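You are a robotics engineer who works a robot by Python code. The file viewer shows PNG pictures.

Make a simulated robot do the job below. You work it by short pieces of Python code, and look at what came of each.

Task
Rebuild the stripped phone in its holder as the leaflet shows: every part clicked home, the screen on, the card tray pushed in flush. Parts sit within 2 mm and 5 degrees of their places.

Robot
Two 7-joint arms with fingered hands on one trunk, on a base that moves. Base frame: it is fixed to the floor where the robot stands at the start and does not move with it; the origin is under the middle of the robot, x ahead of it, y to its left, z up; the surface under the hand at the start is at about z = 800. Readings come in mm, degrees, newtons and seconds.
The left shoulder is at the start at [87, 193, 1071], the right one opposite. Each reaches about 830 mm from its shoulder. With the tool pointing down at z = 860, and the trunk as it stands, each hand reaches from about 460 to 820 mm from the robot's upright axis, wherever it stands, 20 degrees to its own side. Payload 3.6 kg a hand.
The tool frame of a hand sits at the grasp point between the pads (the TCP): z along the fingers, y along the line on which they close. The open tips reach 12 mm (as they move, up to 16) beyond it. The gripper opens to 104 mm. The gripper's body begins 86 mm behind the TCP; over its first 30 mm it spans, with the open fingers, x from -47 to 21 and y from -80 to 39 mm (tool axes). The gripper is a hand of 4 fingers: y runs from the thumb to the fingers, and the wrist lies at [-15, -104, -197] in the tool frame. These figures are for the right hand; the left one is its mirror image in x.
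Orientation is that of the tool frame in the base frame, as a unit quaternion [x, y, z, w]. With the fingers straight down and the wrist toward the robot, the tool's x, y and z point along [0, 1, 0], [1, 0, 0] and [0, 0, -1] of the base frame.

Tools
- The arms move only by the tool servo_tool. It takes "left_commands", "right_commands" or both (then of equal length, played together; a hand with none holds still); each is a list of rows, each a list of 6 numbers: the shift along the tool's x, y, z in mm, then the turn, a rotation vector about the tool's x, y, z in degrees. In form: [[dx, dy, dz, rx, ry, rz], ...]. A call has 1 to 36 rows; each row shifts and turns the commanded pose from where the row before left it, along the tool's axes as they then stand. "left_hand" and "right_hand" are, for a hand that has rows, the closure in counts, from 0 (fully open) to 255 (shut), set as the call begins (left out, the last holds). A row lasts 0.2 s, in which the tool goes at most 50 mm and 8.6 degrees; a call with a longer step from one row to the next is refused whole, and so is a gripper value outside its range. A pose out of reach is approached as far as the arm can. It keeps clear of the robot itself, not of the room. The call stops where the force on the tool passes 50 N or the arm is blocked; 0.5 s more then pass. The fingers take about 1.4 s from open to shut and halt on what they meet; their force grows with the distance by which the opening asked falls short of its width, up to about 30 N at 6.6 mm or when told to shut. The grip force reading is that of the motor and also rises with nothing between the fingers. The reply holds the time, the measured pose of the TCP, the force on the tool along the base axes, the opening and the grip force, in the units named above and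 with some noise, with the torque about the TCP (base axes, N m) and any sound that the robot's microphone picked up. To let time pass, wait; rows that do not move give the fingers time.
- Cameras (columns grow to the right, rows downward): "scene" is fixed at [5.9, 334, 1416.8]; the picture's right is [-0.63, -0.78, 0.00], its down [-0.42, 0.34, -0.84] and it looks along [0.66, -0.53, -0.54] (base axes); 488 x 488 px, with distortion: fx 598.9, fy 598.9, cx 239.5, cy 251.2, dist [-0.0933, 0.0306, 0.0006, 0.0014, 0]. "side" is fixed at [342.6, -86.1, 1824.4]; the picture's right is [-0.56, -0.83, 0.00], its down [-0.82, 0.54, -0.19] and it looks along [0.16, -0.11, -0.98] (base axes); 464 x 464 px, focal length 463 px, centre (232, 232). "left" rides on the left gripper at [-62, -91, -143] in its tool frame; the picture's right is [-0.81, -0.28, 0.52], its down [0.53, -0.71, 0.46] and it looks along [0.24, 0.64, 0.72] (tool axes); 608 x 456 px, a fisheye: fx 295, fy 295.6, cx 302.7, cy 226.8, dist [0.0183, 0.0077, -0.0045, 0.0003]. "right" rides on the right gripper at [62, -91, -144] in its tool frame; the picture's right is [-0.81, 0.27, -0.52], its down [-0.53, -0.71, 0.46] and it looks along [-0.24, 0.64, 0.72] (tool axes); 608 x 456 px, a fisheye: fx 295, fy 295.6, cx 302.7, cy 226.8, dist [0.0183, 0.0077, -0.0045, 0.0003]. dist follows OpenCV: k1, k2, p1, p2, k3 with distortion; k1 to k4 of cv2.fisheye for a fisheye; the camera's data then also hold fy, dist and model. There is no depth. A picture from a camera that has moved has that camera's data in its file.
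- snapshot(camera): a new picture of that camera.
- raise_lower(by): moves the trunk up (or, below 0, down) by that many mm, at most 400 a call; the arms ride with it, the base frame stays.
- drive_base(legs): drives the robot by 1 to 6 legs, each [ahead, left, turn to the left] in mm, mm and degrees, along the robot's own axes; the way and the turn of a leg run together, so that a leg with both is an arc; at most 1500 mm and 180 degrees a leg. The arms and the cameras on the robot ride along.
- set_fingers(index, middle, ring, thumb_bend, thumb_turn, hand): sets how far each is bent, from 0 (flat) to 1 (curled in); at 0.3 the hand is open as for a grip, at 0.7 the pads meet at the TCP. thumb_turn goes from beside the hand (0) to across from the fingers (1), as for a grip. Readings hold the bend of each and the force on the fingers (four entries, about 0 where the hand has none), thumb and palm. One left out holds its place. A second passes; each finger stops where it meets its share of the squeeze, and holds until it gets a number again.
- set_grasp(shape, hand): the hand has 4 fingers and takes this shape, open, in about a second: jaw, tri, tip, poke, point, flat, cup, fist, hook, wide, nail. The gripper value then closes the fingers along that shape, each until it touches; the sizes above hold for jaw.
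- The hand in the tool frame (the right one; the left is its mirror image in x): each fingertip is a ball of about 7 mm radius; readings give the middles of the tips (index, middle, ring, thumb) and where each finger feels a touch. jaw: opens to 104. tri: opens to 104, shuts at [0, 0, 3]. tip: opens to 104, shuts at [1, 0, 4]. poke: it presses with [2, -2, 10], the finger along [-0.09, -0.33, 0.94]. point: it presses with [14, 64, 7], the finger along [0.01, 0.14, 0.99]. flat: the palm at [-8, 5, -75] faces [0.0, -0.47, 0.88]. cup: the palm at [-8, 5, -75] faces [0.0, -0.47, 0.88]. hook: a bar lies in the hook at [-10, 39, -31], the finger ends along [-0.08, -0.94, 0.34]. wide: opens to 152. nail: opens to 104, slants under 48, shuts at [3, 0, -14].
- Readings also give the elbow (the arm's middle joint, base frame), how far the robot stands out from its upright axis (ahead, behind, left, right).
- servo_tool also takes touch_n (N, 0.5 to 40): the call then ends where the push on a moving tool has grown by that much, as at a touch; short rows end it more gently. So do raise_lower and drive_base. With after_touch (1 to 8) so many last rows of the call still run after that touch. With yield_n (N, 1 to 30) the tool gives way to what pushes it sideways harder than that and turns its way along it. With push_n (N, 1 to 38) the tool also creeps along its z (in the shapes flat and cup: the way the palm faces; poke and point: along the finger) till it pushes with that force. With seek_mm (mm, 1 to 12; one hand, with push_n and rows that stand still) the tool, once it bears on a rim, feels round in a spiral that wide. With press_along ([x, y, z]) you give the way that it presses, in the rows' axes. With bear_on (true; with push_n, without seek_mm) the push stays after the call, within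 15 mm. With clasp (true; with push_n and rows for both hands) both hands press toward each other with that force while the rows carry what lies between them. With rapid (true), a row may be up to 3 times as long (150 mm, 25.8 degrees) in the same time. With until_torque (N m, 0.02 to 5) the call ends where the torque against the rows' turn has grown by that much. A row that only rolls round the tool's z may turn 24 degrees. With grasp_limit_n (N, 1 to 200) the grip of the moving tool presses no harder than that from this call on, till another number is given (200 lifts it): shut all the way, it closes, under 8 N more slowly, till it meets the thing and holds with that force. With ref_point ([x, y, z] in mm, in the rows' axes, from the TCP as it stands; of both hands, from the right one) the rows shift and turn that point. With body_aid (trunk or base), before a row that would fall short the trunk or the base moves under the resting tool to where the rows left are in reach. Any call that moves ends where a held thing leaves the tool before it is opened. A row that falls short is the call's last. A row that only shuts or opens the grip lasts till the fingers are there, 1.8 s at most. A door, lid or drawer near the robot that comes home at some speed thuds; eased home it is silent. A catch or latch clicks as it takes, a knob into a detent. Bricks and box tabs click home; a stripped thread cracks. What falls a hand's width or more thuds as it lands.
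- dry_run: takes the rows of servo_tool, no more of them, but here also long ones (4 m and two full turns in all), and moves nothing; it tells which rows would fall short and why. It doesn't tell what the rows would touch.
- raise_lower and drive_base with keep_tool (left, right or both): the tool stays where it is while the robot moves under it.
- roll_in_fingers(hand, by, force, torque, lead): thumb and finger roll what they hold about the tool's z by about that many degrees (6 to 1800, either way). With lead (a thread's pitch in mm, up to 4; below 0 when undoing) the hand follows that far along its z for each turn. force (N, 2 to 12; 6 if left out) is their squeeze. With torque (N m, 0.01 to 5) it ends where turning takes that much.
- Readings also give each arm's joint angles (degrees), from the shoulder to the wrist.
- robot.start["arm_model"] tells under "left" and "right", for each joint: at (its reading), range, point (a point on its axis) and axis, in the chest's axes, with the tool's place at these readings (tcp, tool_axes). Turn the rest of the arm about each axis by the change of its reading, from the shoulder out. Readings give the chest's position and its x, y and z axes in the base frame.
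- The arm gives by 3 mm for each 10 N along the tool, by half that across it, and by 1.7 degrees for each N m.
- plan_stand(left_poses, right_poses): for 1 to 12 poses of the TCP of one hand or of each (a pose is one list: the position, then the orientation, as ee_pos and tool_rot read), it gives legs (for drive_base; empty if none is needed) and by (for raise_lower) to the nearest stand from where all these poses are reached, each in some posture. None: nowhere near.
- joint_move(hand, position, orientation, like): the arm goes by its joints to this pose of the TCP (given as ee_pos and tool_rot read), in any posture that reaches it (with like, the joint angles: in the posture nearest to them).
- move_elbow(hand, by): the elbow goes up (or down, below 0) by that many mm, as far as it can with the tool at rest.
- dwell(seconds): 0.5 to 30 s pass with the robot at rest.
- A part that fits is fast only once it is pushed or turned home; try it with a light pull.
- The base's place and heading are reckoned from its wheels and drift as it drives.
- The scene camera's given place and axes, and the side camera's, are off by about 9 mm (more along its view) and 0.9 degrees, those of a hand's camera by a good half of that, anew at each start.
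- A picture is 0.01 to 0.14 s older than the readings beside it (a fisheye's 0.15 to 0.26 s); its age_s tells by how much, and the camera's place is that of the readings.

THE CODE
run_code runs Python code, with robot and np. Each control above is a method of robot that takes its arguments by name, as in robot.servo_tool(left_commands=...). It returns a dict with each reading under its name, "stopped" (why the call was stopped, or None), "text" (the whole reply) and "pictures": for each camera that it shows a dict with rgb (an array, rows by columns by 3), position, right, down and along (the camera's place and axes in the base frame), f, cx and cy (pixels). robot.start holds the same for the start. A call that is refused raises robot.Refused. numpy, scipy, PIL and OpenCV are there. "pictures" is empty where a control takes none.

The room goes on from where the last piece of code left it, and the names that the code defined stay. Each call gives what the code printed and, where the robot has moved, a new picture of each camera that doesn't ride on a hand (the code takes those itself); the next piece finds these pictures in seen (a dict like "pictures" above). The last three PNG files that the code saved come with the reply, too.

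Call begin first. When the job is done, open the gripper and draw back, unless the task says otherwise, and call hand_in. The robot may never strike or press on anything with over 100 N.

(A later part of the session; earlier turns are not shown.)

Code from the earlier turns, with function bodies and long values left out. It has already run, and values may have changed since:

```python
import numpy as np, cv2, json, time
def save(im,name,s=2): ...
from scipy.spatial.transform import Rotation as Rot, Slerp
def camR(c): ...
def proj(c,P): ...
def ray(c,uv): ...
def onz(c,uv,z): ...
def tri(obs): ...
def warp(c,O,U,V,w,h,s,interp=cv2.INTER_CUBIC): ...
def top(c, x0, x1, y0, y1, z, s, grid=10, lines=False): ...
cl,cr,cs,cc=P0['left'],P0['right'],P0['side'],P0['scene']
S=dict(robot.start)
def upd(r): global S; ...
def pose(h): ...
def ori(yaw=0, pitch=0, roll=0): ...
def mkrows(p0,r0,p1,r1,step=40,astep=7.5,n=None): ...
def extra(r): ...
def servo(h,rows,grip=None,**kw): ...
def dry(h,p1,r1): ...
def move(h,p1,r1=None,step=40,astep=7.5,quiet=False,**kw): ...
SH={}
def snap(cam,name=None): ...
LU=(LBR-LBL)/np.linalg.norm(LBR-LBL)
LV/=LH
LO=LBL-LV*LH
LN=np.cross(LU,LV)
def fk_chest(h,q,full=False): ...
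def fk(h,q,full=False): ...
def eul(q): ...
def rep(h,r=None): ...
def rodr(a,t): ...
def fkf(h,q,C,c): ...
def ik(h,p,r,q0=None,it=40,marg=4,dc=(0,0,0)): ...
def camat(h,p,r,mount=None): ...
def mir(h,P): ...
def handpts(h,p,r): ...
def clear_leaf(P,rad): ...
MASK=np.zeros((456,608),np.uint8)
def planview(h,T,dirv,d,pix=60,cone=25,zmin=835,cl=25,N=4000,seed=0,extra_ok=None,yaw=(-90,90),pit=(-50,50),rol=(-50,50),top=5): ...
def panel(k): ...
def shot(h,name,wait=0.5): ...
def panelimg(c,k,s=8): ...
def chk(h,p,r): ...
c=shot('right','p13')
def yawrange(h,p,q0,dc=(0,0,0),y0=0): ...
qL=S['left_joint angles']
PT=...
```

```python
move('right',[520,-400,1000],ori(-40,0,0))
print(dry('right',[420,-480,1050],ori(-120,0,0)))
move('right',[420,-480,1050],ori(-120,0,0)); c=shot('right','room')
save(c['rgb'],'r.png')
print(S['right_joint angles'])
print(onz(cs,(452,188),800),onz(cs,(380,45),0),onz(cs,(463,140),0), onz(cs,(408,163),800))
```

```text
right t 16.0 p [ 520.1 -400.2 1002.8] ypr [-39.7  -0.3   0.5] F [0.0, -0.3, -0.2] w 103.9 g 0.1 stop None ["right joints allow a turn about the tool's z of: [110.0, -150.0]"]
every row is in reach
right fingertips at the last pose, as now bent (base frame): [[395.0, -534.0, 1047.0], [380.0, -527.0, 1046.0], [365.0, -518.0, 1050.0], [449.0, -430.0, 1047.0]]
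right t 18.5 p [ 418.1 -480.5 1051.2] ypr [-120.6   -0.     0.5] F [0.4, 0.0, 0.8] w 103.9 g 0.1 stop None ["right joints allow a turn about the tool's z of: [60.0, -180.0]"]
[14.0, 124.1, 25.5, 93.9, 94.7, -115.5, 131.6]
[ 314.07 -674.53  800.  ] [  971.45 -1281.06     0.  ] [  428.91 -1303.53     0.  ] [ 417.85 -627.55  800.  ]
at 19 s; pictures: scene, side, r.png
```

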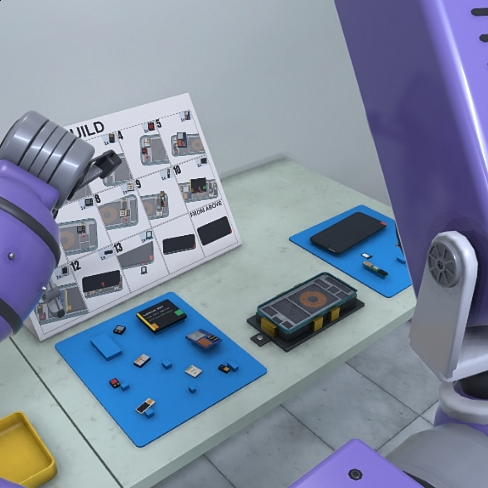

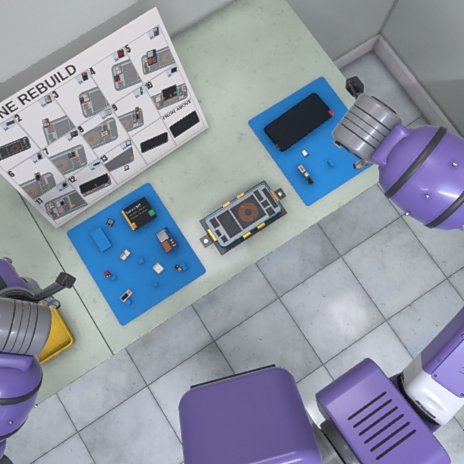

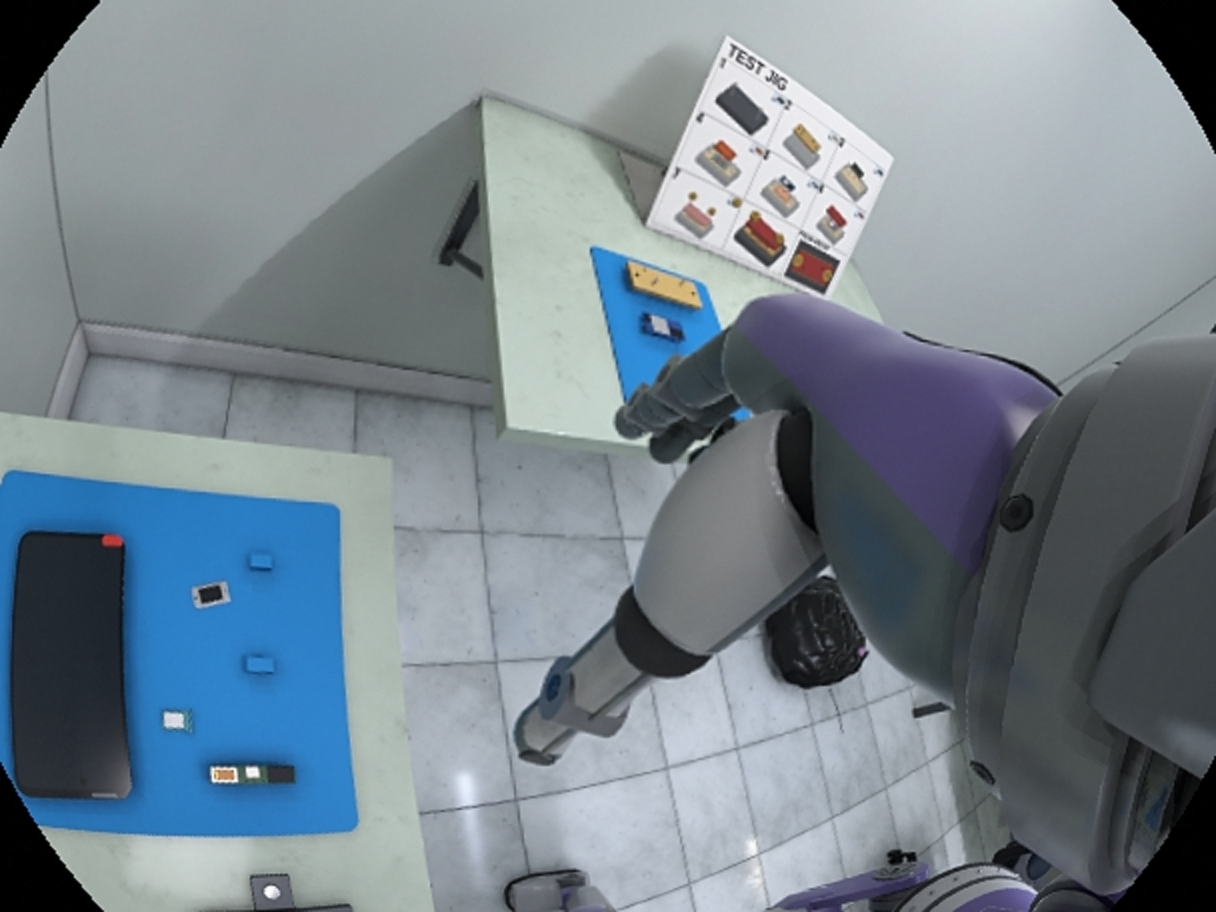

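```python
c=SH['room']
print(onz(c,(815/2,688/2),0),onz(c,(770/2,650/2),100),onz(c,(505/2,895/2),60),onz(c,(505/2,432/2),800),onz(c,(670/2,448/2),800))
move('right',[520,-300,1000],ori(0,0,0))
move('left',[560,200,1000],ori(0,0,0))
r=upd(robot.drive_base(legs=[[0,-200,0]])); print(r['text'])
```

```text
[-971.96 -408.6     0.  ] [-698.84 -543.46  100.  ] [ 112.87 -127.12   60.  ] [ 326.55 -680.58  800.  ] [ 146.64 -686.46  800.  ]
right t 22.9 p [ 520.4 -299.5  997.5] ypr [ 0.2 -0.2 -0.4] F [-0.4, -0.4, 0.1] w 103.9 g 0.1 stop None ["right joints allow a turn about the tool's z of: [120.0, -140.0]"]
left t 23.9 p [ 560.   200.7 1002.3] ypr [ 0.1  0.2 -0.1] F [0.4, 0.3, 0.2] w 103.7 g 0.0 stop None ["left joints allow a turn about the tool's z of: [130.0, -140.0]"]
time: 26.1
left_ee_pos: [559.1, 1.0, 1003.7]
left_tool_rot: [0.705, 0.709, -0.001, 0.001]
left_wrist_force: [-0.7, -0.3, 0.4]
left_wrist_torque: [0.04, 0.0, 0.0]
left_width: 103.7
left_grasp_force: 0.1
left_shape: jaw
left_bend: [0.3, 0.3, 0.3, 0.3, 0.97]
left_finger forces: [0.0, 0.1, 0.0, 0.1, 0.1, 0.0]
left_fingertips: [[-6.5, 58.6, 2.8], [10.6, 58.6, 3.1], [28.2, 59.1, 0.3], [-0.6, -58.3, 1.9]]
left_joint angles: [117.4, 50.8, -56.3, 110.2, 64.6, -96.1, 50.2]
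left_elbow: [303.2, 219.5, 1062.2]
right_ee_pos: [521.1, -501.0, 996.3]
right_tool_rot: [0.706, 0.708, -0.001, 0.0]
right_wrist_force: [0.6, 0.2, -0.8]
right_wrist_torque: [0.04, 0.0, -0.02]
right_width: 103.9
right_grasp_force: 0.0
right_shape: jaw
right_bend: [0.3, 0.3, 0.3, 0.3, 0.97]
right_finger forces: [0.0, 0.0, 0.1, 0.1, 0.0, 0.0]
right_fingertips: [[6.2, 58.4, 2.9], [-10.3, 58.9, 4.3], [-28.3, 59.4, -0.1], [0.9, -59.0, 1.9]]
right_joint angles: [12.8, 117.6, 30.1, 114.8, 90.7, -56.2, 44.5]
right_elbow: [171.3, -660.5, 1208.4]
trunk travel left (down, up): [-300.0, 236.0]
robot x, y, heading: [-0.5, -203.6, 0.2]
stands out: [636.0, 284.0, 494.0, 541.0]
chest position: [70.2, -201.4, 1082.1]
chest axes: [[0.8268, 0.0037, -0.5625], [-0.0038, 1.0, 0.001], [0.5625, 0.0013, 0.8268]]
at 26 s; pictures: scene, side
```

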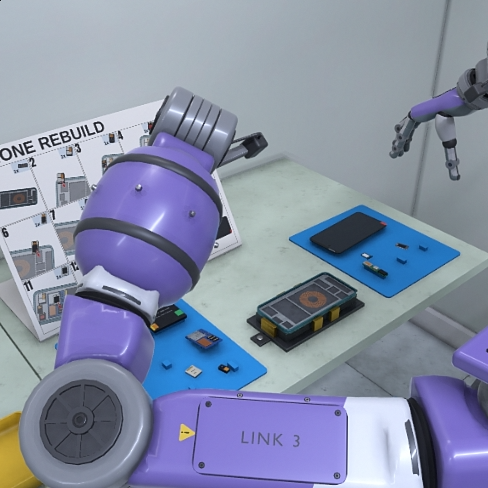

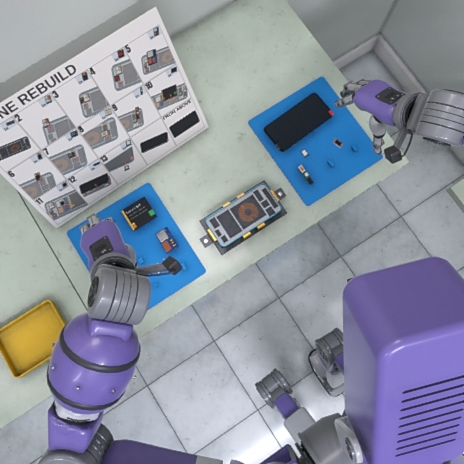

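```python
r=upd(robot.set_grasp(shape='nail',hand='left')); print(S['left_fingertips'],S['left_width'],extra(r))
r=upd(robot.set_grasp(shape='nail',hand='right'))
Z=[[0]*6]
TIPS={}
for g in(0,100,140,170,190,210,230,255,200):
    r=upd(robot.servo_tool(left_commands=Z*3,right_commands=Z*3,left_hand=g,right_hand=g))
    print(g,S['left_width'],S['left_fingertips'],S['left_grasp_force'],'|',S['right_width'],S['right_fingertips'][0],S['right_fingertips'][3])
move('left',[580,60,870],ori(0,0,0)); c=shot('left','Ls0')
save(c['rgb'],'l.png')
```

```text
[[0.6, 57.8, 3.3], [9.7, -3.4, -45.8], [25.5, -5.8, -52.9], [-0.6, -58.3, 1.9]] 103.2 []
0 103.8 [[-0.4, 57.6, 1.7], [8.3, -3.6, -47.5], [25.5, -6.6, -55.3], [-0.5, -60.1, 1.1]] 0.2 | 104.0 [0.1, 58.0, 1.7] [-0.4, -59.8, 2.3]
100 63.7 [[0.4, 38.6, -2.2], [8.3, -3.6, -47.5], [25.5, -6.6, -55.3], [0.4, -39.0, -3.2]] 0.1 | 63.5 [0.7, 38.7, -2.2] [-0.1, -38.8, -2.9]
140 46.2 [[-0.8, 29.6, -13.6], [8.3, -3.6, -47.5], [25.5, -6.6, -55.3], [-0.6, -30.9, -14.8]] 0.2 | 44.2 [1.0, 30.4, -12.9] [1.3, -31.5, -14.2]
170 34.3 [[-2.5, 24.9, -12.3], [8.3, -3.6, -47.5], [25.5, -6.6, -55.3], [-1.3, -25.2, -15.3]] 0.0 | 34.4 [2.1, 24.1, -13.6] [0.9, -25.1, -15.5]
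190 26.5 [[-2.1, 20.6, -13.5], [8.3, -3.6, -47.5], [24.7, -6.9, -56.3], [-1.4, -20.6, -14.9]] 0.0 | 25.6 [2.8, 19.6, -15.0] [3.1, -20.8, -15.4]
210 18.3 [[-3.3, 17.0, -14.3], [8.3, -3.6, -47.5], [25.1, -7.3, -54.8], [-2.9, -17.3, -15.0]] 0.1 | 19.1 [3.3, 16.0, -13.8] [2.6, -17.2, -14.3]
230 9.8 [[-2.4, 12.7, -13.8], [8.3, -3.6, -47.5], [25.1, -7.3, -54.8], [-2.0, -13.3, -15.0]] 0.0 | 9.6 [3.0, 12.0, -14.1] [2.3, -13.5, -14.8]
255 0.0 [[-4.5, 3.3, -13.5], [8.6, -3.6, -52.9], [24.6, -7.5, -59.1], [-1.8, -5.2, -15.3]] 29.7 | 0.2 [3.8, 2.6, -13.7] [1.8, -5.6, -15.3]
200 22.5 [[-2.1, 18.1, -13.8], [7.8, -4.4, -46.5], [24.9, -7.3, -54.7], [-3.5, -18.5, -15.4]] 0.0 | 22.6 [1.3, 18.7, -13.1] [2.4, -18.4, -15.7]
left t 41.9 p [580.4  61.  869.1] ypr [-0.2 -0.   0.2] F [0.3, 1.0, -1.5] w 22.5 g 0.1 stop None ["left joints allow a turn about the tool's z of: [130.0, -160.0]"]
at 42 s; pictures: scene, side, l.png
```

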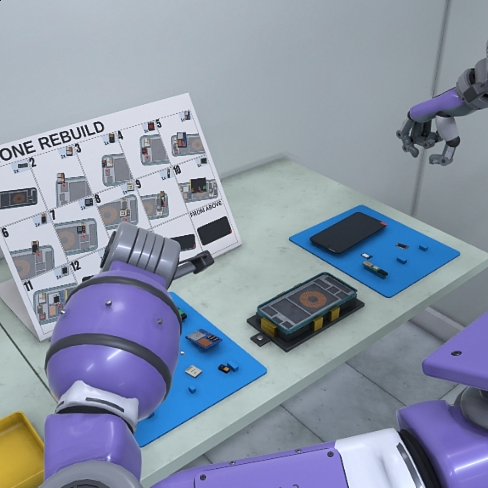

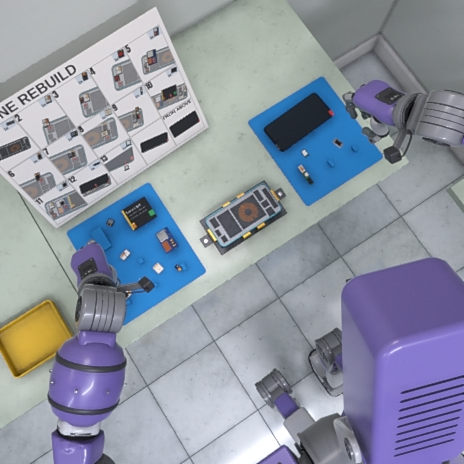

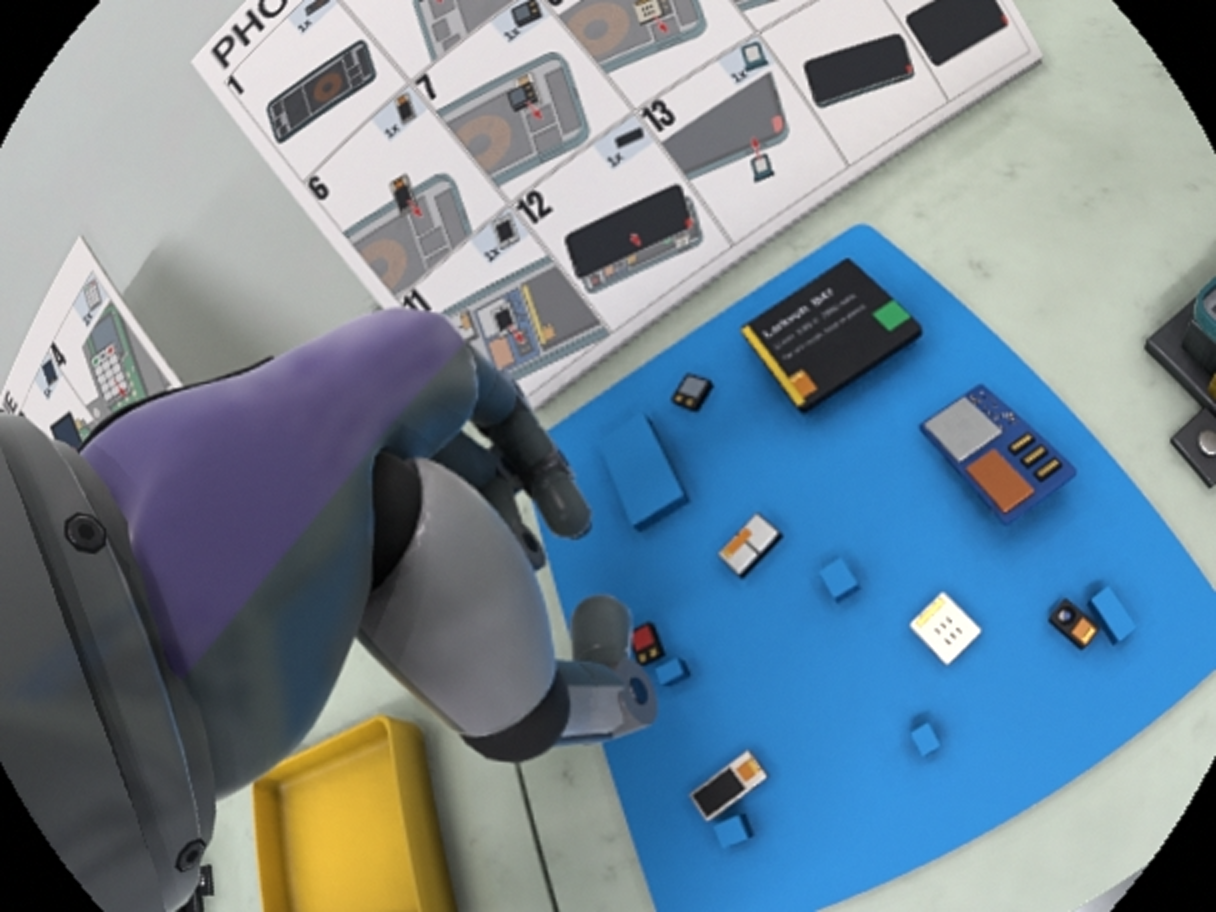

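```python
views=[([540,40,870],(40,0,0)),([540,20,870],(80,0,0)),([600,-20,870],(40,0,0)),([620,60,865],(0,0,20)),([600,60,865],(-40,0,0)),([560,40,870],(-80,0,0)),([520,0,870],(-40,15,0)),([530,-30,875],(0,20,0)),
       ([560,-110,880],(0,0,0)),([540,-160,880],(30,0,0)),([560,-190,880],(0,0,15)),([540,-170,880],(-40,0,0)),([520,-220,880],(-10,20,0))]
for i,(p,a) in enumerate(views):
    r=ori(*a); t=dry('left',p,r).split('\n')[0]
    if not t.startswith('every'): print(i,t); continue
    print(chk('left',p,r),end=' ')
    move('left',p,r); c=shot('left','Ls%d'%(i+1))
save(SH['Ls10']['rgb'],'l.png'); save(SH['Ls2']['rgb'],'l2.png')
```

```text
(114, 855) left t 44.1 p [538.9  39.8 871.1] ypr [39.9  0.  -0.1] F [-0.7, -0.3, 0.4] w 22.5 g 0.0 stop None ["left joints allow a turn about the tool's z of: [240.0, -90.0]"]
(161, 856) left t 46.3 p [540.2  18.1 869.7] ypr [80.4  0.1  0.1] F [1.6, 0.7, -0.2] w 22.5 g 0.0 stop None ["left joints allow a turn about the tool's z of: [280.0, -50.0]"]
(108, 856) left t 48.3 p [600.1 -20.6 870.8] ypr [39.7 -0.1  0.2] F [0.0, 0.0, 0.7] w 22.5 g 0.1 stop None ["left joints allow a turn about the tool's z of: [170.0, -100.0]"]
(78, 850) left t 50.6 p [621.   62.7 862.8] ypr [-0.1 -0.1 20. ] F [-0.2, -0.6, -0.4] w 22.5 g 0.0 stop None ["left joints allow a turn about the tool's z of: [110.0, -130.0]"]
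(76, 848) left t 52.8 p [599.9  59.9 867.3] ypr [-39.9   0.1  -0.4] F [0.2, 0.1, 0.5] w 22.5 g 0.1 stop None ["left joints allow a turn about the tool's z of: [80.0, -190.0]"]
(95, 853) left t 54.9 p [558.4  39.  868.5] ypr [-80.    0.2   0.4] F [-0.4, 0.1, -0.6] w 22.5 g 0.1 stop None ["left joints allow a turn about the tool's z of: [110.0, -220.0]"]
(156, 843) left t 57.0 p [520.5  -0.5 870.5] ypr [-40.   14.8  -0.3] F [1.0, 0.2, -0.5] w 22.5 g 0.0 stop None ["left joints allow a turn about the tool's z of: [0.0, 0.0]"]
(173, 843) left t 59.1 p [530.5 -30.1 875.8] ypr [ 0.1 20.4  0.1] F [-0.1, -0.1, 0.1] w 22.5 g 0.1 stop None ["left joints allow a turn about the tool's z of: [250.0, -90.0]"]
(142, 843) left t 60.6 p [ 560.1 -109.   879.6] ypr [ 0.2 -0.4 -0.1] F [-0.4, -0.2, -0.9] w 22.5 g 0.0 stop None ["left joints allow a turn about the tool's z of: [200.0, -130.0]"]
(141, 865) left t 63.1 p [ 541.  -160.6  880.5] ypr [30.  -0.1 -0.1] F [-0.7, -0.5, 0.2] w 22.5 g 0.0 stop None ["left joints allow a turn about the tool's z of: [240.0, -100.0]"]
(144, 866) left t 65.1 p [ 561.2 -189.8  881. ] ypr [-0.2  0.1 15.2] F [0.5, -0.1, -0.2] w 22.5 g 0.0 stop None ["left joints allow a turn about the tool's z of: [140.0, -90.0]"]
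(143, 865) left t 67.3 p [ 536.9 -168.9  878.8] ypr [-39.9  -0.1  -0.3] F [-0.6, 0.9, 0.3] w 22.5 g 0.1 stop None ["left joints allow a turn about the tool's z of: [170.0, -170.0]"]
(161, 848) left t 69.2 p [ 521.3 -223.1  879.1] ypr [-9.6 20.3 -0.1] F [-0.2, 1.0, -0.4] w 22.5 g 0.1 stop None ["left joints allow a turn about the tool's z of: [70.0, -80.0]"]
at 70 s; pictures: scene, side, l.png, l2.png
```

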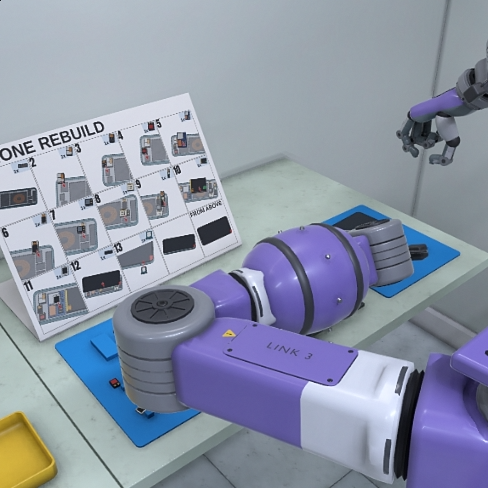

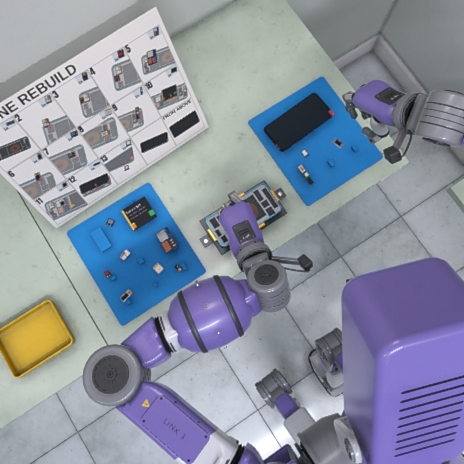

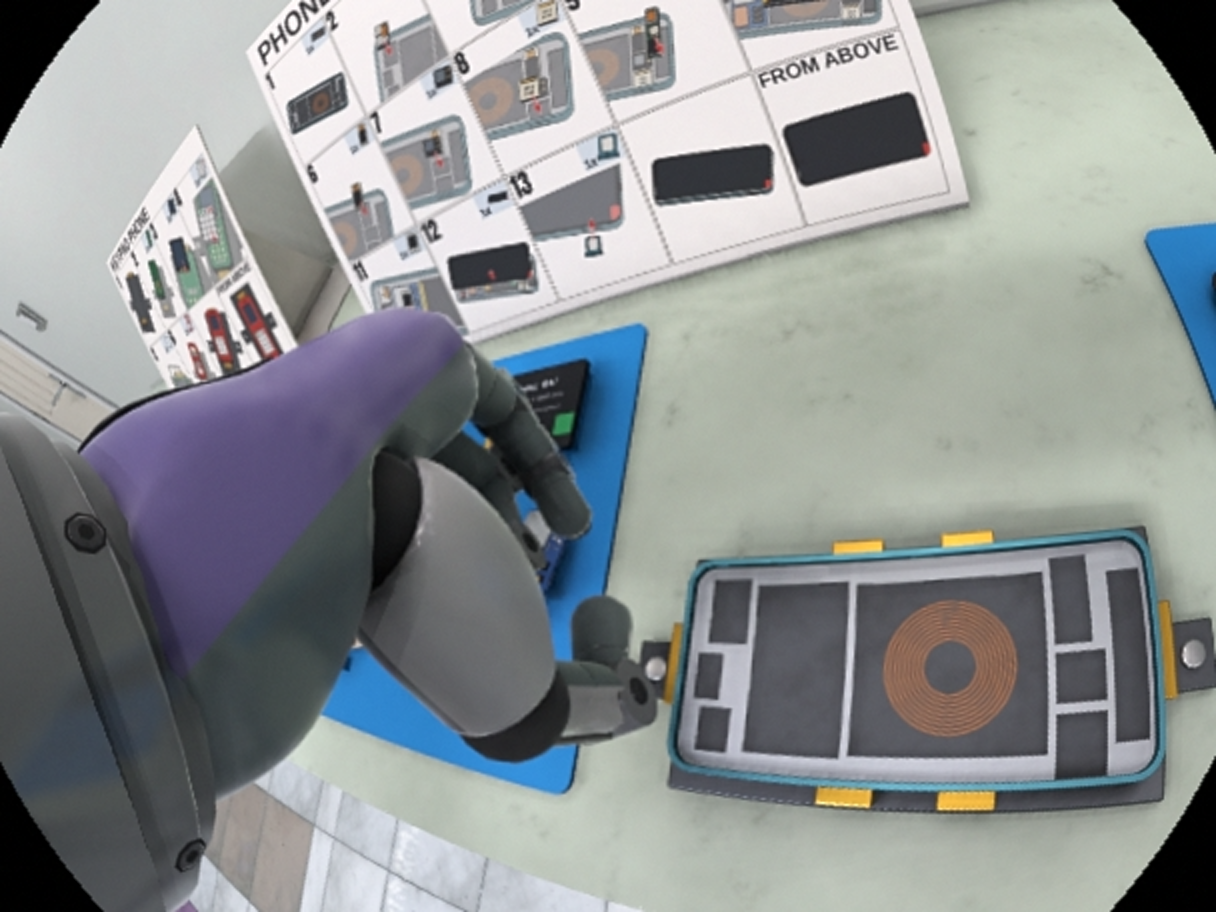

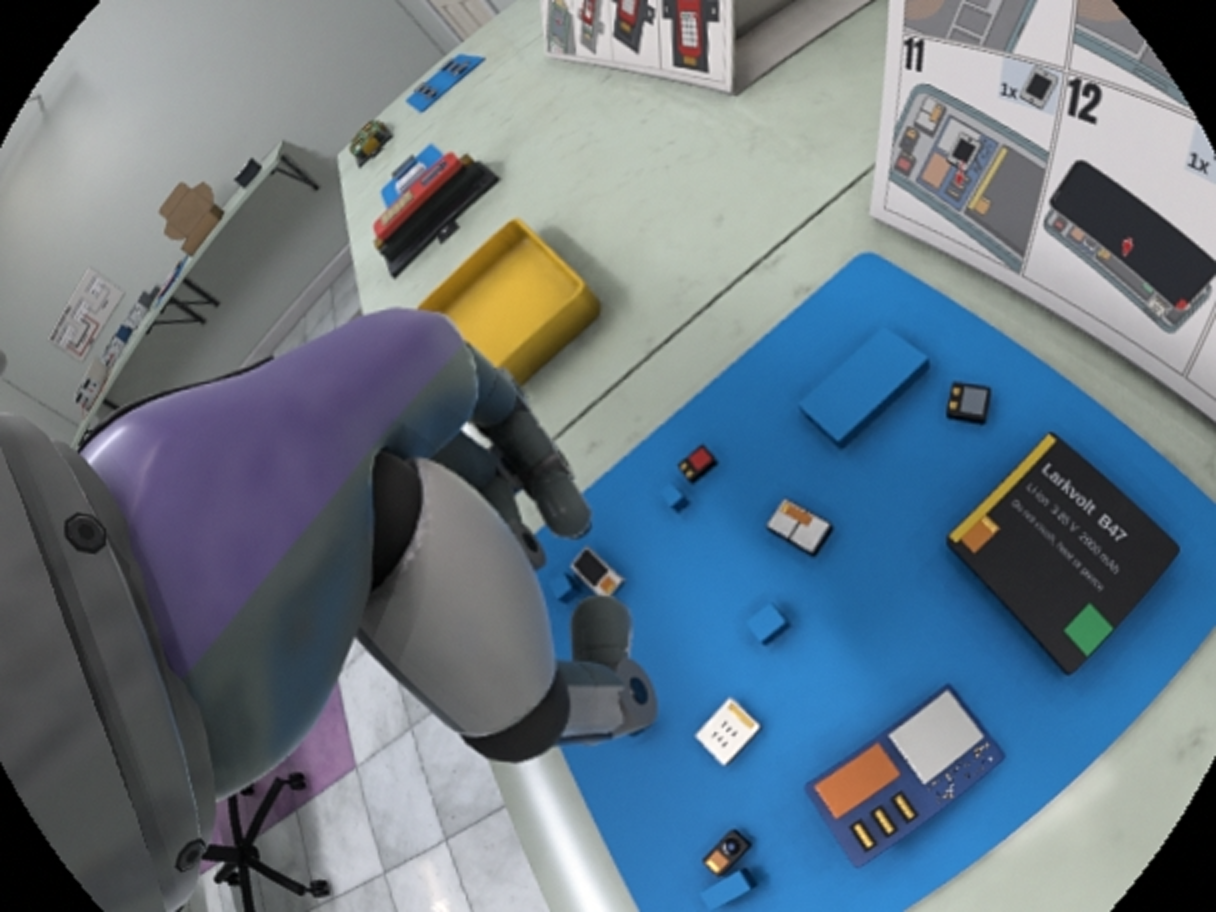

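```python
print(S['left_elbow'],S['left_joint angles'])
move('left',[540,60,930],ori(0,0,0))
views=[([560,-540,870],(0,0,0)),([540,-520,870],(-40,0,0)),([540,-500,875],(-80,0,0)),([600,-520,875],(-30,0,0)),([600,-540,870],(30,0,0)),([560,-520,870],(0,0,-20)),([520,-460,870],(0,20,0)),
       ([560,-370,880],(0,0,0)),([540,-320,880],(-30,0,0)),([540,-290,880],(-70,0,0)),([560,-290,880],(0,0,-15)),([540,-310,880],(40,0,0)),([520,-280,880],(10,20,0)),([470,-330,870],(0,35,-10))]
for i,(p,a) in enumerate(views):
    r=ori(*a); t=dry('right',p,r).split('\n')[0]
    if not t.startswith('every'): print(i,t); continue
    ck=chk('right',p,r); print(ck,end=' ')
    if ck[1]<835: print('skip'); continue
    move('right',p,r); c=shot('right','Rs%d'%(i))
save(SH['Rs1']['rgb'],'r.png'); save(c['rgb'],'r2.png')
print(S['right_elbow'],S['right_joint angles'])
```

```text
[374.7, 109.8, 1036.8] [117.7, 27.0, -92.0, 125.7, 25.1, -88.7, 89.8]
left t 71.7 p [541.4  63.1 931.5] ypr [-0.5 -0.1 -0.2] F [-0.4, 0.1, 0.3] w 22.5 g 0.0 stop None ["left joints allow a turn about the tool's z of: [190.0, -150.0]"]
(273, 856) right t 72.9 p [ 563.2 -540.2  870. ] ypr [ 0.2 -0.2 -0.2] F [0.3, -0.1, 0.4] w 22.6 g 0.1 stop None ["right joints allow a turn about the tool's z of: [140.0, -130.0]"]
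(272, 856) right t 75.0 p [ 539.6 -517.7  869.8] ypr [-40.1   0.1   0.6] F [-0.2, 0.7, 0.1] w 22.6 g 0.0 stop None ["right joints allow a turn about the tool's z of: [100.0, -230.0]"]
(251, 855) right t 77.6 p [ 540.9 -501.9  874.9] ypr [-80.4  -0.1   0. ] F [0.3, -0.2, 0.2] w 22.6 g 0.0 stop None ["right joints allow a turn about the tool's z of: [60.0, -250.0]"]
(251, 861) right t 80.1 p [ 598.7 -518.5  873.7] ypr [-29.7  -0.2  -0.4] F [0.1, 0.2, 0.3] w 22.6 g 0.1 stop None ["right joints allow a turn about the tool's z of: [80.0, -130.0]"]
(235, 856) right t 82.8 p [ 599.9 -541.9  870.5] ypr [29.9 -0.1  0.2] F [-0.3, 0.0, 0.1] w 22.6 g 0.1 stop None ["right joints allow a turn about the tool's z of: [140.0, -70.0]"]
(236, 855) right t 84.7 p [ 561.1 -518.1  869.6] ypr [  0.1   0.1 -19.9] F [-0.5, -0.6, 0.1] w 22.6 g 0.0 stop None ["right joints allow a turn about the tool's z of: [90.0, -140.0]"]
(245, 838) right t 86.4 p [ 516.9 -460.3  869.4] ypr [ 0.2 20.  -0.1] F [-0.4, 0.1, -0.2] w 22.6 g 0.1 stop None ["right joints allow a turn about the tool's z of: [100.0, -30.0]"]
(162, 837) right t 87.9 p [ 562.5 -369.5  879.5] ypr [-0.3 -0.4 -0.2] F [0.0, 0.2, -0.3] w 22.6 g 0.0 stop None ["right joints allow a turn about the tool's z of: [60.0, -120.0]"]
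(160, 866) right t 89.6 p [ 542.  -319.3  880.1] ypr [-30.2  -0.1   0.2] F [0.1, 0.2, -0.3] w 22.6 g 0.0 stop None ["right joints allow a turn about the tool's z of: [10.0, -150.0]"]
9 right hand would fall short: row 2, 3, 4, 5, 6 (row 2: joint 2 at its end (1 is at the shoulder); short by 5.0 mm and 5.0 degrees; another posture of the arm reaches the last pose; with body_aid the robot looks for a place from which the rows are in reach)
10 right hand would fall short: row 4, 5 (row 4: joint 2 at its end (1 is at the shoulder); short by 4.0 mm and 3.0 degrees; another posture of the arm reaches the last pose; with body_aid the robot looks for a place from which the rows are in reach)
(160, 866) right t 92.4 p [ 538.4 -310.9  881.4] ypr [40.   0.  -0.4] F [-0.6, 0.2, 0.2] w 22.6 g 0.1 stop None ["right joints allow a turn about the tool's z of: [70.0, -80.0]"]
(164, 848) right t 94.4 p [ 519.3 -279.5  879.3] ypr [10. 20. -0.] F [0.3, 0.3, 0.4] w 22.6 g 0.1 stop None ["right joints allow a turn about the tool's z of: [40.0, -60.0]"]
13 right hand would fall short: row 3, 4 (row 3: joint 4 at its end (1 is at the shoulder); short by 16.0 mm and 5.0 degrees; the last pose is in reach with the trunk moved by 50.0 mm; with body_aid the robot looks for a place from which the rows are in reach)
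[317.8, -597.3, 1104.7] [-43.5, 133.2, 68.6, 135.5, 27.4, -72.0, 96.0]
at 95 s; pictures: scene, side, r.png, r2.png
```

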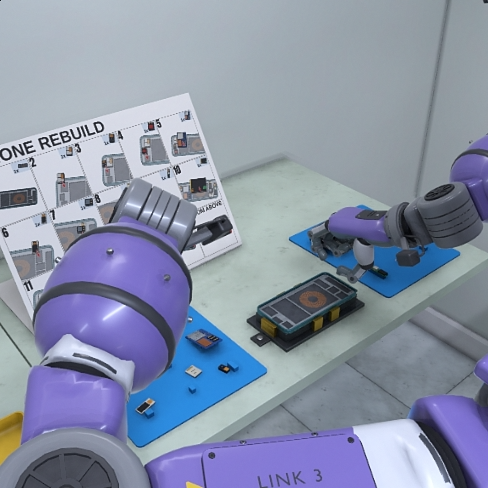

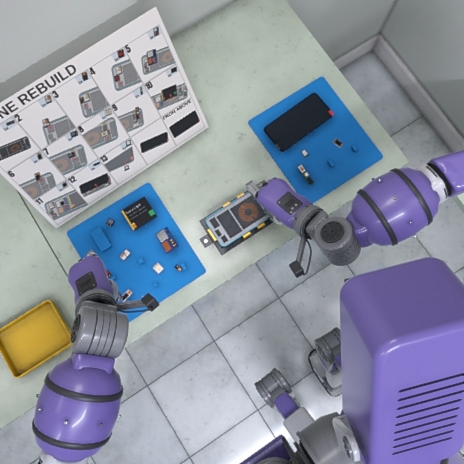

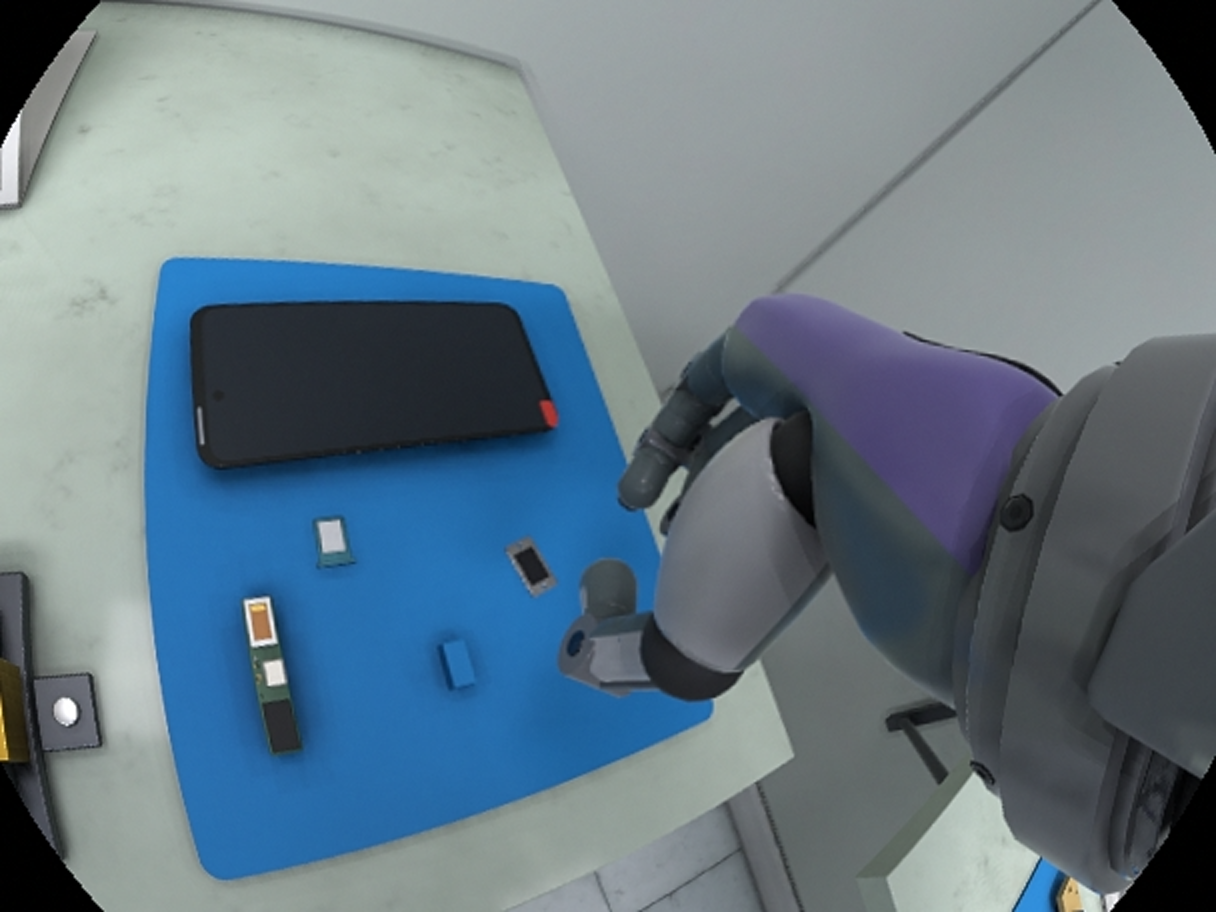

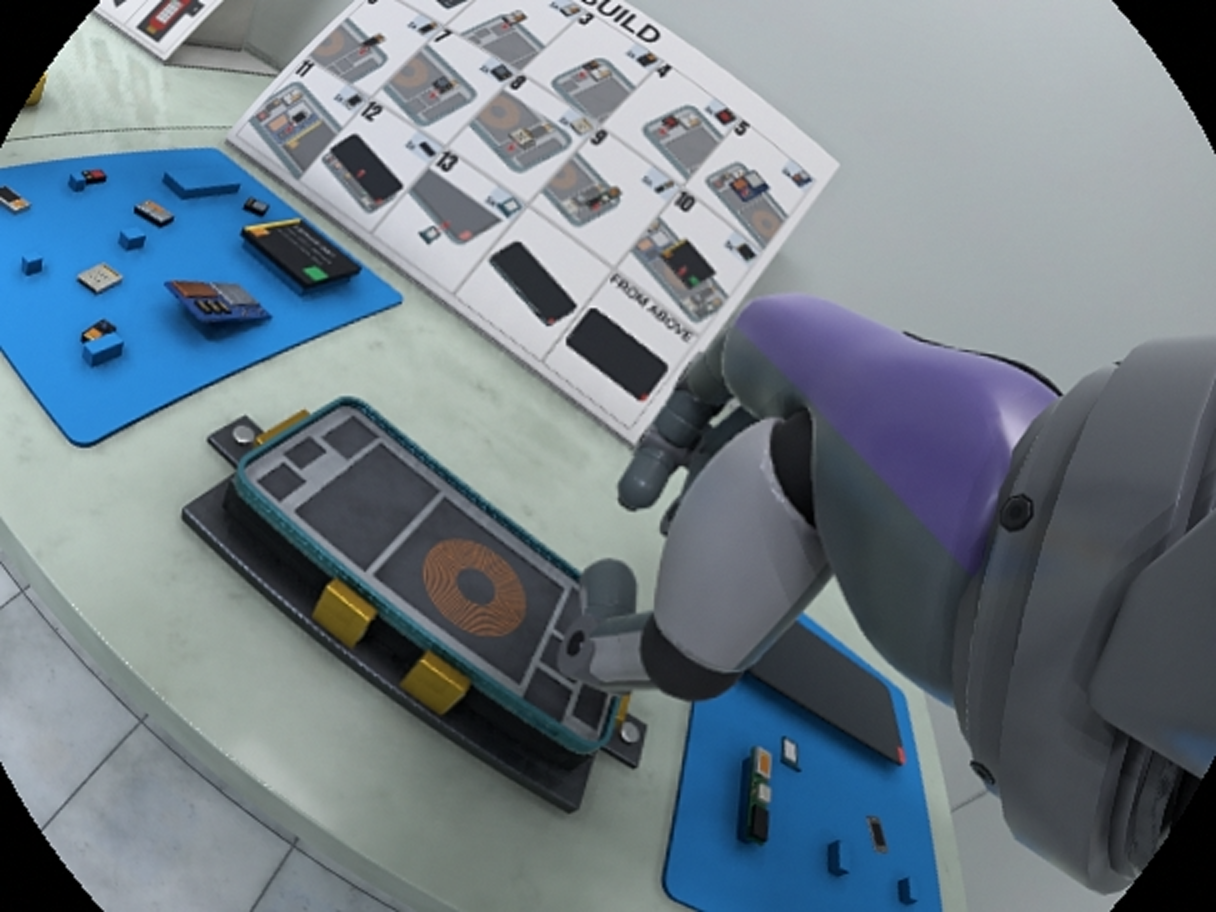

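```python
names=[k for k in SH if k[:2] in('Ls','Rs')]
MASKH={'right':MASK.copy(),'left':MASK[:,::-1].copy()}
m=MASKH['right']; cv2.fillPoly(m,[np.array([(270,310),(285,270),(320,270),(380,350),(330,360),(275,345)])],0); cv2.fillPoly(m,[np.array([(300,240),(320,200),(360,200),(330,270)])],0); MASKH['left']=m[:,::-1].copy()
sift=cv2.SIFT_create(contrastThreshold=0.02)
planes=[(np.array([740,130,806.]),np.array([0,-1,0.]),np.array([-1,0,0.]),740,320,2.5),(LO,LU,LV,425,305,1.6)]
FE={}
for n in names:
    c=SH[n]; FE[n]=[]
    for O,U,V,w,h,s in planes:
        im=warp(c,O,U,V,w,h,s); g=cv2.cvtColor(im,cv2.COLOR_RGB2GRAY)
        mk=warp(dict(c,rgb=cv2.erode(MASKH[c['cam']],np.ones((9,9),np.uint8))),O,U,V,w,h,s,cv2.INTER_NEAREST)
        kp,de=sift.detectAndCompute(g,mk)
        if de is None: FE[n].append(None); continue
        xy=np.array([k.pt for k in kp])-0.25; sz=np.array([k.size for k in kp])/s
        P=O+xy[:,:1]/s*U+xy[:,1:]/s*V
        d=np.linalg.norm(P-c['position'],axis=1); nn=np.cross(U,V); inc=np.abs((P-c['position'])@nn)/d
        ok=(d<420)&(inc>0.5)&(sz<8)&(((P-c['position'])@c['along'])>0.3*d)
        FE[n].append((P[ok],de[ok],proj(c,P[ok]),np.array([k.angle for k in kp])[ok]) if ok.sum()>2 else None)
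par={}
def find(a):
    while par.setdefault(a,a)!=a: a=par[a]
    return a
from scipy.spatial.distance import cdist
for i,a in enumerate(names):
    for b in names[i+1:]:
        for pl in range(2):
            A,B=FE[a][pl],FE[b][pl]
            if A is None or B is None: continue
            D=cdist(A[1],B[1]); G=cdist(A[0],B[0]); da=np.abs((A[3][:,None]-B[3][None]+180)%360-180)
            D[(G>16)|(da>20)]=1e3
            j=D.argmin(1); s2=np.sort(D,1)
            for k in range(len(j)):
                if s2[k,0]<170 and s2[k,0]<0.7*s2[k,1] and D[:,j[k]].argmin()==k: par[find((a,pl,k))]=find((b,pl,int(j[k])))
tr={}
for a in list(par): tr.setdefault(find(a),[]).append(a)
tracks=[]
for t in tr.values():
    if len(t)>=3 and len(set(x[0] for x in t))==len(t): tracks.append([(x[0],FE[x[0]][x[1]][2][x[2]]) for x in t])
print(len(tracks),sum(map(len,tracks)),{n:sum(any(o[0]==n for o in t) for t in tracks) for n in names})
```

```text
1061 4089 {'Ls0': 407, 'Ls1': 359, 'Ls2': 227, 'Ls3': 366, 'Ls4': 355, 'Ls5': 238, 'Ls6': 63, 'Ls7': 32, 'Ls8': 116, 'Ls9': 303, 'Ls10': 298, 'Ls11': 211, 'Ls12': 97, 'Ls13': 45, 'Rs0': 83, 'Rs1': 53, 'Rs2': 31, 'Rs3': 46, 'Rs4': 59, 'Rs5': 59, 'Rs6': 37, 'Rs7': 268, 'Rs8': 225, 'Rs11': 77, 'Rs12': 34}
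at 95 s; pictures: none, as the robot has not moved
```

```python
from scipy.sparse import lil_matrix
def corr(c,d,e=None):
    # d: correction in camera frame (mm, deg); e: per picture, world frame about the camera
    R=camR(c); pos=c['position']+R@d[:3]; R=R@Rot.from_rotvec(np.radians(d[3:6])).as_matrix()
    if e is not None: pos=pos+e[:3]; R=Rot.from_rotvec(np.radians(e[3:])).as_matrix()@R
    o=dict(c); o.update(position=pos,right=R[:,0],down=R[:,1],along=R[:,2]); return o
def runBA(tracks,names,sp=0.4,sr=0.08,x0=None):
    X0=np.array([tri([(SH[n],uv) for n,uv in t])[0] for t in tracks]); ni={n:i for i,n in enumerate(names)}
    oi=np.array([ni[n] for t in tracks for n,uv in t]); op=np.array([k for k,t in enumerate(tracks) for o in t]); ouv=np.array([uv for t in tracks for n,uv in t])
    N=len(names); off=12+6*N; idx=[np.where(oi==i)[0] for i in range(N)]
    def res_all(cp,X):
        out=np.zeros((len(oi),2))
        for i,n in enumerate(names):
            c=SH[n]; d=cp[:6] if c['cam']=='left' else cp[6:12]
            out[idx[i]]=proj(corr(c,d,cp[12+6*i:18+6*i]),X[op[idx[i]]])-ouv[idx[i]]
        return out
    cp=np.zeros(off); X=X0.copy(); pw=np.r_[np.tile([1/5]*3+[1/0.6]*3,2),np.tile([1/sp]*3+[1/sr]*3,N)]
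    import scipy.sparse as sps, scipy.sparse.linalg as spl
    M=len(oi); isl=np.array([SH[names[i]]['cam']=='left' for i in oi])
    for it in range(14):
        r0=res_all(cp,X); e=np.linalg.norm(r0,axis=1); sc=3 if it<4 else 0.5
        w=np.sqrt(1/(1+(e/sc)**2))/0.35
        rows=[];cols=[];vals=[]
        def add(J,col):
            for a in range(2): rows.append(2*np.arange(M)+a); cols.append(col); vals.append(J[:,a]*w)
        for k in range(6):
            c2=cp.copy(); c2[[k,6+k]]+=1e-3; add((res_all(c2,X)-r0)/1e-3,np.where(isl,k,6+k))
            c2=cp.copy(); c2[12+k::6]+=1e-3; add((res_all(c2,X)-r0)/1e-3,12+6*oi+k)
        for k in range(3):
            X2=X.copy();X2[:,k]+=1e-3; add((res_all(cp,X2)-r0)/1e-3,off+3*op+k)
        J=sps.csr_matrix((np.concatenate(vals),(np.concatenate(rows),np.concatenate(cols))),shape=(2*M,off+X.size))
        H=(J.T@J+sps.diags(np.r_[pw**2,np.full(X.size,1e-4)])).tocsc(); g=J.T@(r0*w[:,None]).ravel(); g[:off]+=pw**2*cp
        dx=-spl.spsolve(H,g); cp+=dx[:off]; X+=dx[off:].reshape(-1,3)
    e=np.linalg.norm(res_all(cp,X),axis=1); print('median px',np.median(e),'90%',np.percentile(e,90))
    E=np.zeros((H.shape[0],12)); E[:12]=np.eye(12); print('sd',np.sqrt(np.diag(spl.splu(H).solve(E)[:12])))
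    return cp,X
cp,XP=runBA(tracks,names)
print(cp[:6],cp[6:12])
for i,n in enumerate(names): print(n,cp[12+6*i:18+6*i])
```

```text
median px 0.16080888759899223 90% 1.513265543351691
sd [0.35 0.3  0.41 0.04 0.04 0.04 0.38 0.34 0.44 0.05 0.05 0.05]
[-2.78 -4.83  5.97  0.08  0.73  0.07] [ 0.79  2.3  -6.35  0.06  0.19 -0.12]
Ls0 [ 0.4   0.03 -0.69 -0.05  0.02 -0.01]
Ls1 [ 0.17 -0.55 -0.27 -0.07  0.02  0.03]
Ls2 [-0.34  0.4   0.13  0.01  0.08  0.05]
Ls3 [-0.1  -1.03 -0.49 -0.03  0.    0.05]
Ls4 [ 0.38 -0.08  1.15 -0.05 -0.03 -0.07]
Ls5 [-0.38 -0.25  0.23 -0.05  0.01 -0.07]
Ls6 [-0.56  0.41  0.11  0.05  0.07 -0.04]
Ls7 [-0.25  0.49  0.24  0.02  0.01  0.05]
Ls8 [-0.19  0.39 -0.01 -0.02 -0.03  0.09]
Ls9 [-0.55  0.34  0.03  0.    0.02 -0.03]
Ls10 [ 0.05  0.06 -0.12  0.04 -0.   -0.03]
Ls11 [ 0.89 -0.27 -0.95 -0.03  0.03  0.01]
Ls12 [ 0.65 -0.01  0.29 -0.01 -0.06 -0.03]
Ls13 [ 0.27  0.55  0.17  0.1  -0.06  0.03]
Rs0 [ 0.28 -0.55  0.   -0.05 -0.01  0.03]
Rs1 [ 0.31  0.31  0.16  0.01 -0.02 -0.04]
Rs2 [-0.32 -0.5   0.06 -0.03  0.06  0.06]
Rs3 [-0.53  0.27  0.75  0.06 -0.01  0.03]
Rs4 [-1.04  0.1  -0.31 -0.02  0.16 -0.  ]
Rs5 [ 0.24 -0.02  0.55 -0.03 -0.08 -0.01]
Rs6 [ 0.58  0.05  0.13  0.01 -0.04 -0.01]
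Rs7 [ 0.13  0.34 -0.69  0.02  0.03  0.04]
Rs8 [ 0.13 -0.33 -0.1   0.   -0.01 -0.02]
Rs11 [ 0.16 -0.67 -0.26 -0.07 -0.1  -0.04]
Rs12 [-0.37  0.54 -0.1   0.08  0.02  0.03]
at 95 s; pictures: none, as the robot has not moved
```

```python
CAL={'left':cp[:6].copy(),'right':cp[6:12].copy()}
SC={n:corr(SH[n],CAL[SH[n]['cam']],cp[12+6*i:18+6*i]) for i,n in enumerate(names)}
def vis(c,P,m=6):
    uv=proj(c,np.array(P,float).reshape(-1,3)); u=uv.round().astype(int)
    if (u[:,0]<m).any() or (u[:,0]>607-m).any() or (u[:,1]<m).any() or (u[:,1]>455-m).any(): return False
    return bool(MASKH[c['cam']][u[:,1],u[:,0]].all())
def sweep(x,y,hx,hy,zs,cams=None,maxd=330,s=3):
    cams=[c for c in (cams or SC.values()) if vis(c,[[x+a*hx,y+b*hy,zs.mean()] for a in(-1,1) for b in(-1,1)]) and np.linalg.norm(c['position']-[x,y,805])<maxd]
    sc=[]
    for z in zs:
        V=[]
        for c in cams:
            g=cv2.GaussianBlur(warp(c,[x+hx,y+hy,z],[0,-1,0],[-1,0,0],2*hy,2*hx,s).astype(np.float32),(0,0),1.2); g=g-g.mean((0,1)); V.append(g.ravel()/np.linalg.norm(g))
        sc.append(np.linalg.norm(np.mean(V,0)))
    i=int(np.argmax(sc)); return round(float(zs[i]),1),round(float(sc[i]),2),len(cams)
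zs=np.arange(794,835,0.2)
print('coil',sweep(528,-252,20,20,zs)); print('table',sweep(655,-335,20,20,zs),sweep(650,-125,15,12,zs),sweep(650,-200,25,25,zs))
print('matcorner',sweep(712,-100,8,8,zs),sweep(470,-98,8,8,zs),sweep(710,-378,8,8,zs))
a=top(SC['Ls10'],470,590,-350,-130,821,7); save(a,'a.png',1)
a=top(SC['Rs8'],470,590,-350,-130,821,7); save(a,'b.png',1)
```

```text
coil (825.6, 0.96, 10)
table (799.6, 0.8, 7) (800.2, 0.89, 9) (800.2, 0.87, 7)
matcorner (803.0, 1.0, 4) (800.8, 0.97, 8) (802.0, 0.98, 5)
at 95 s; pictures: a.png, b.png
```

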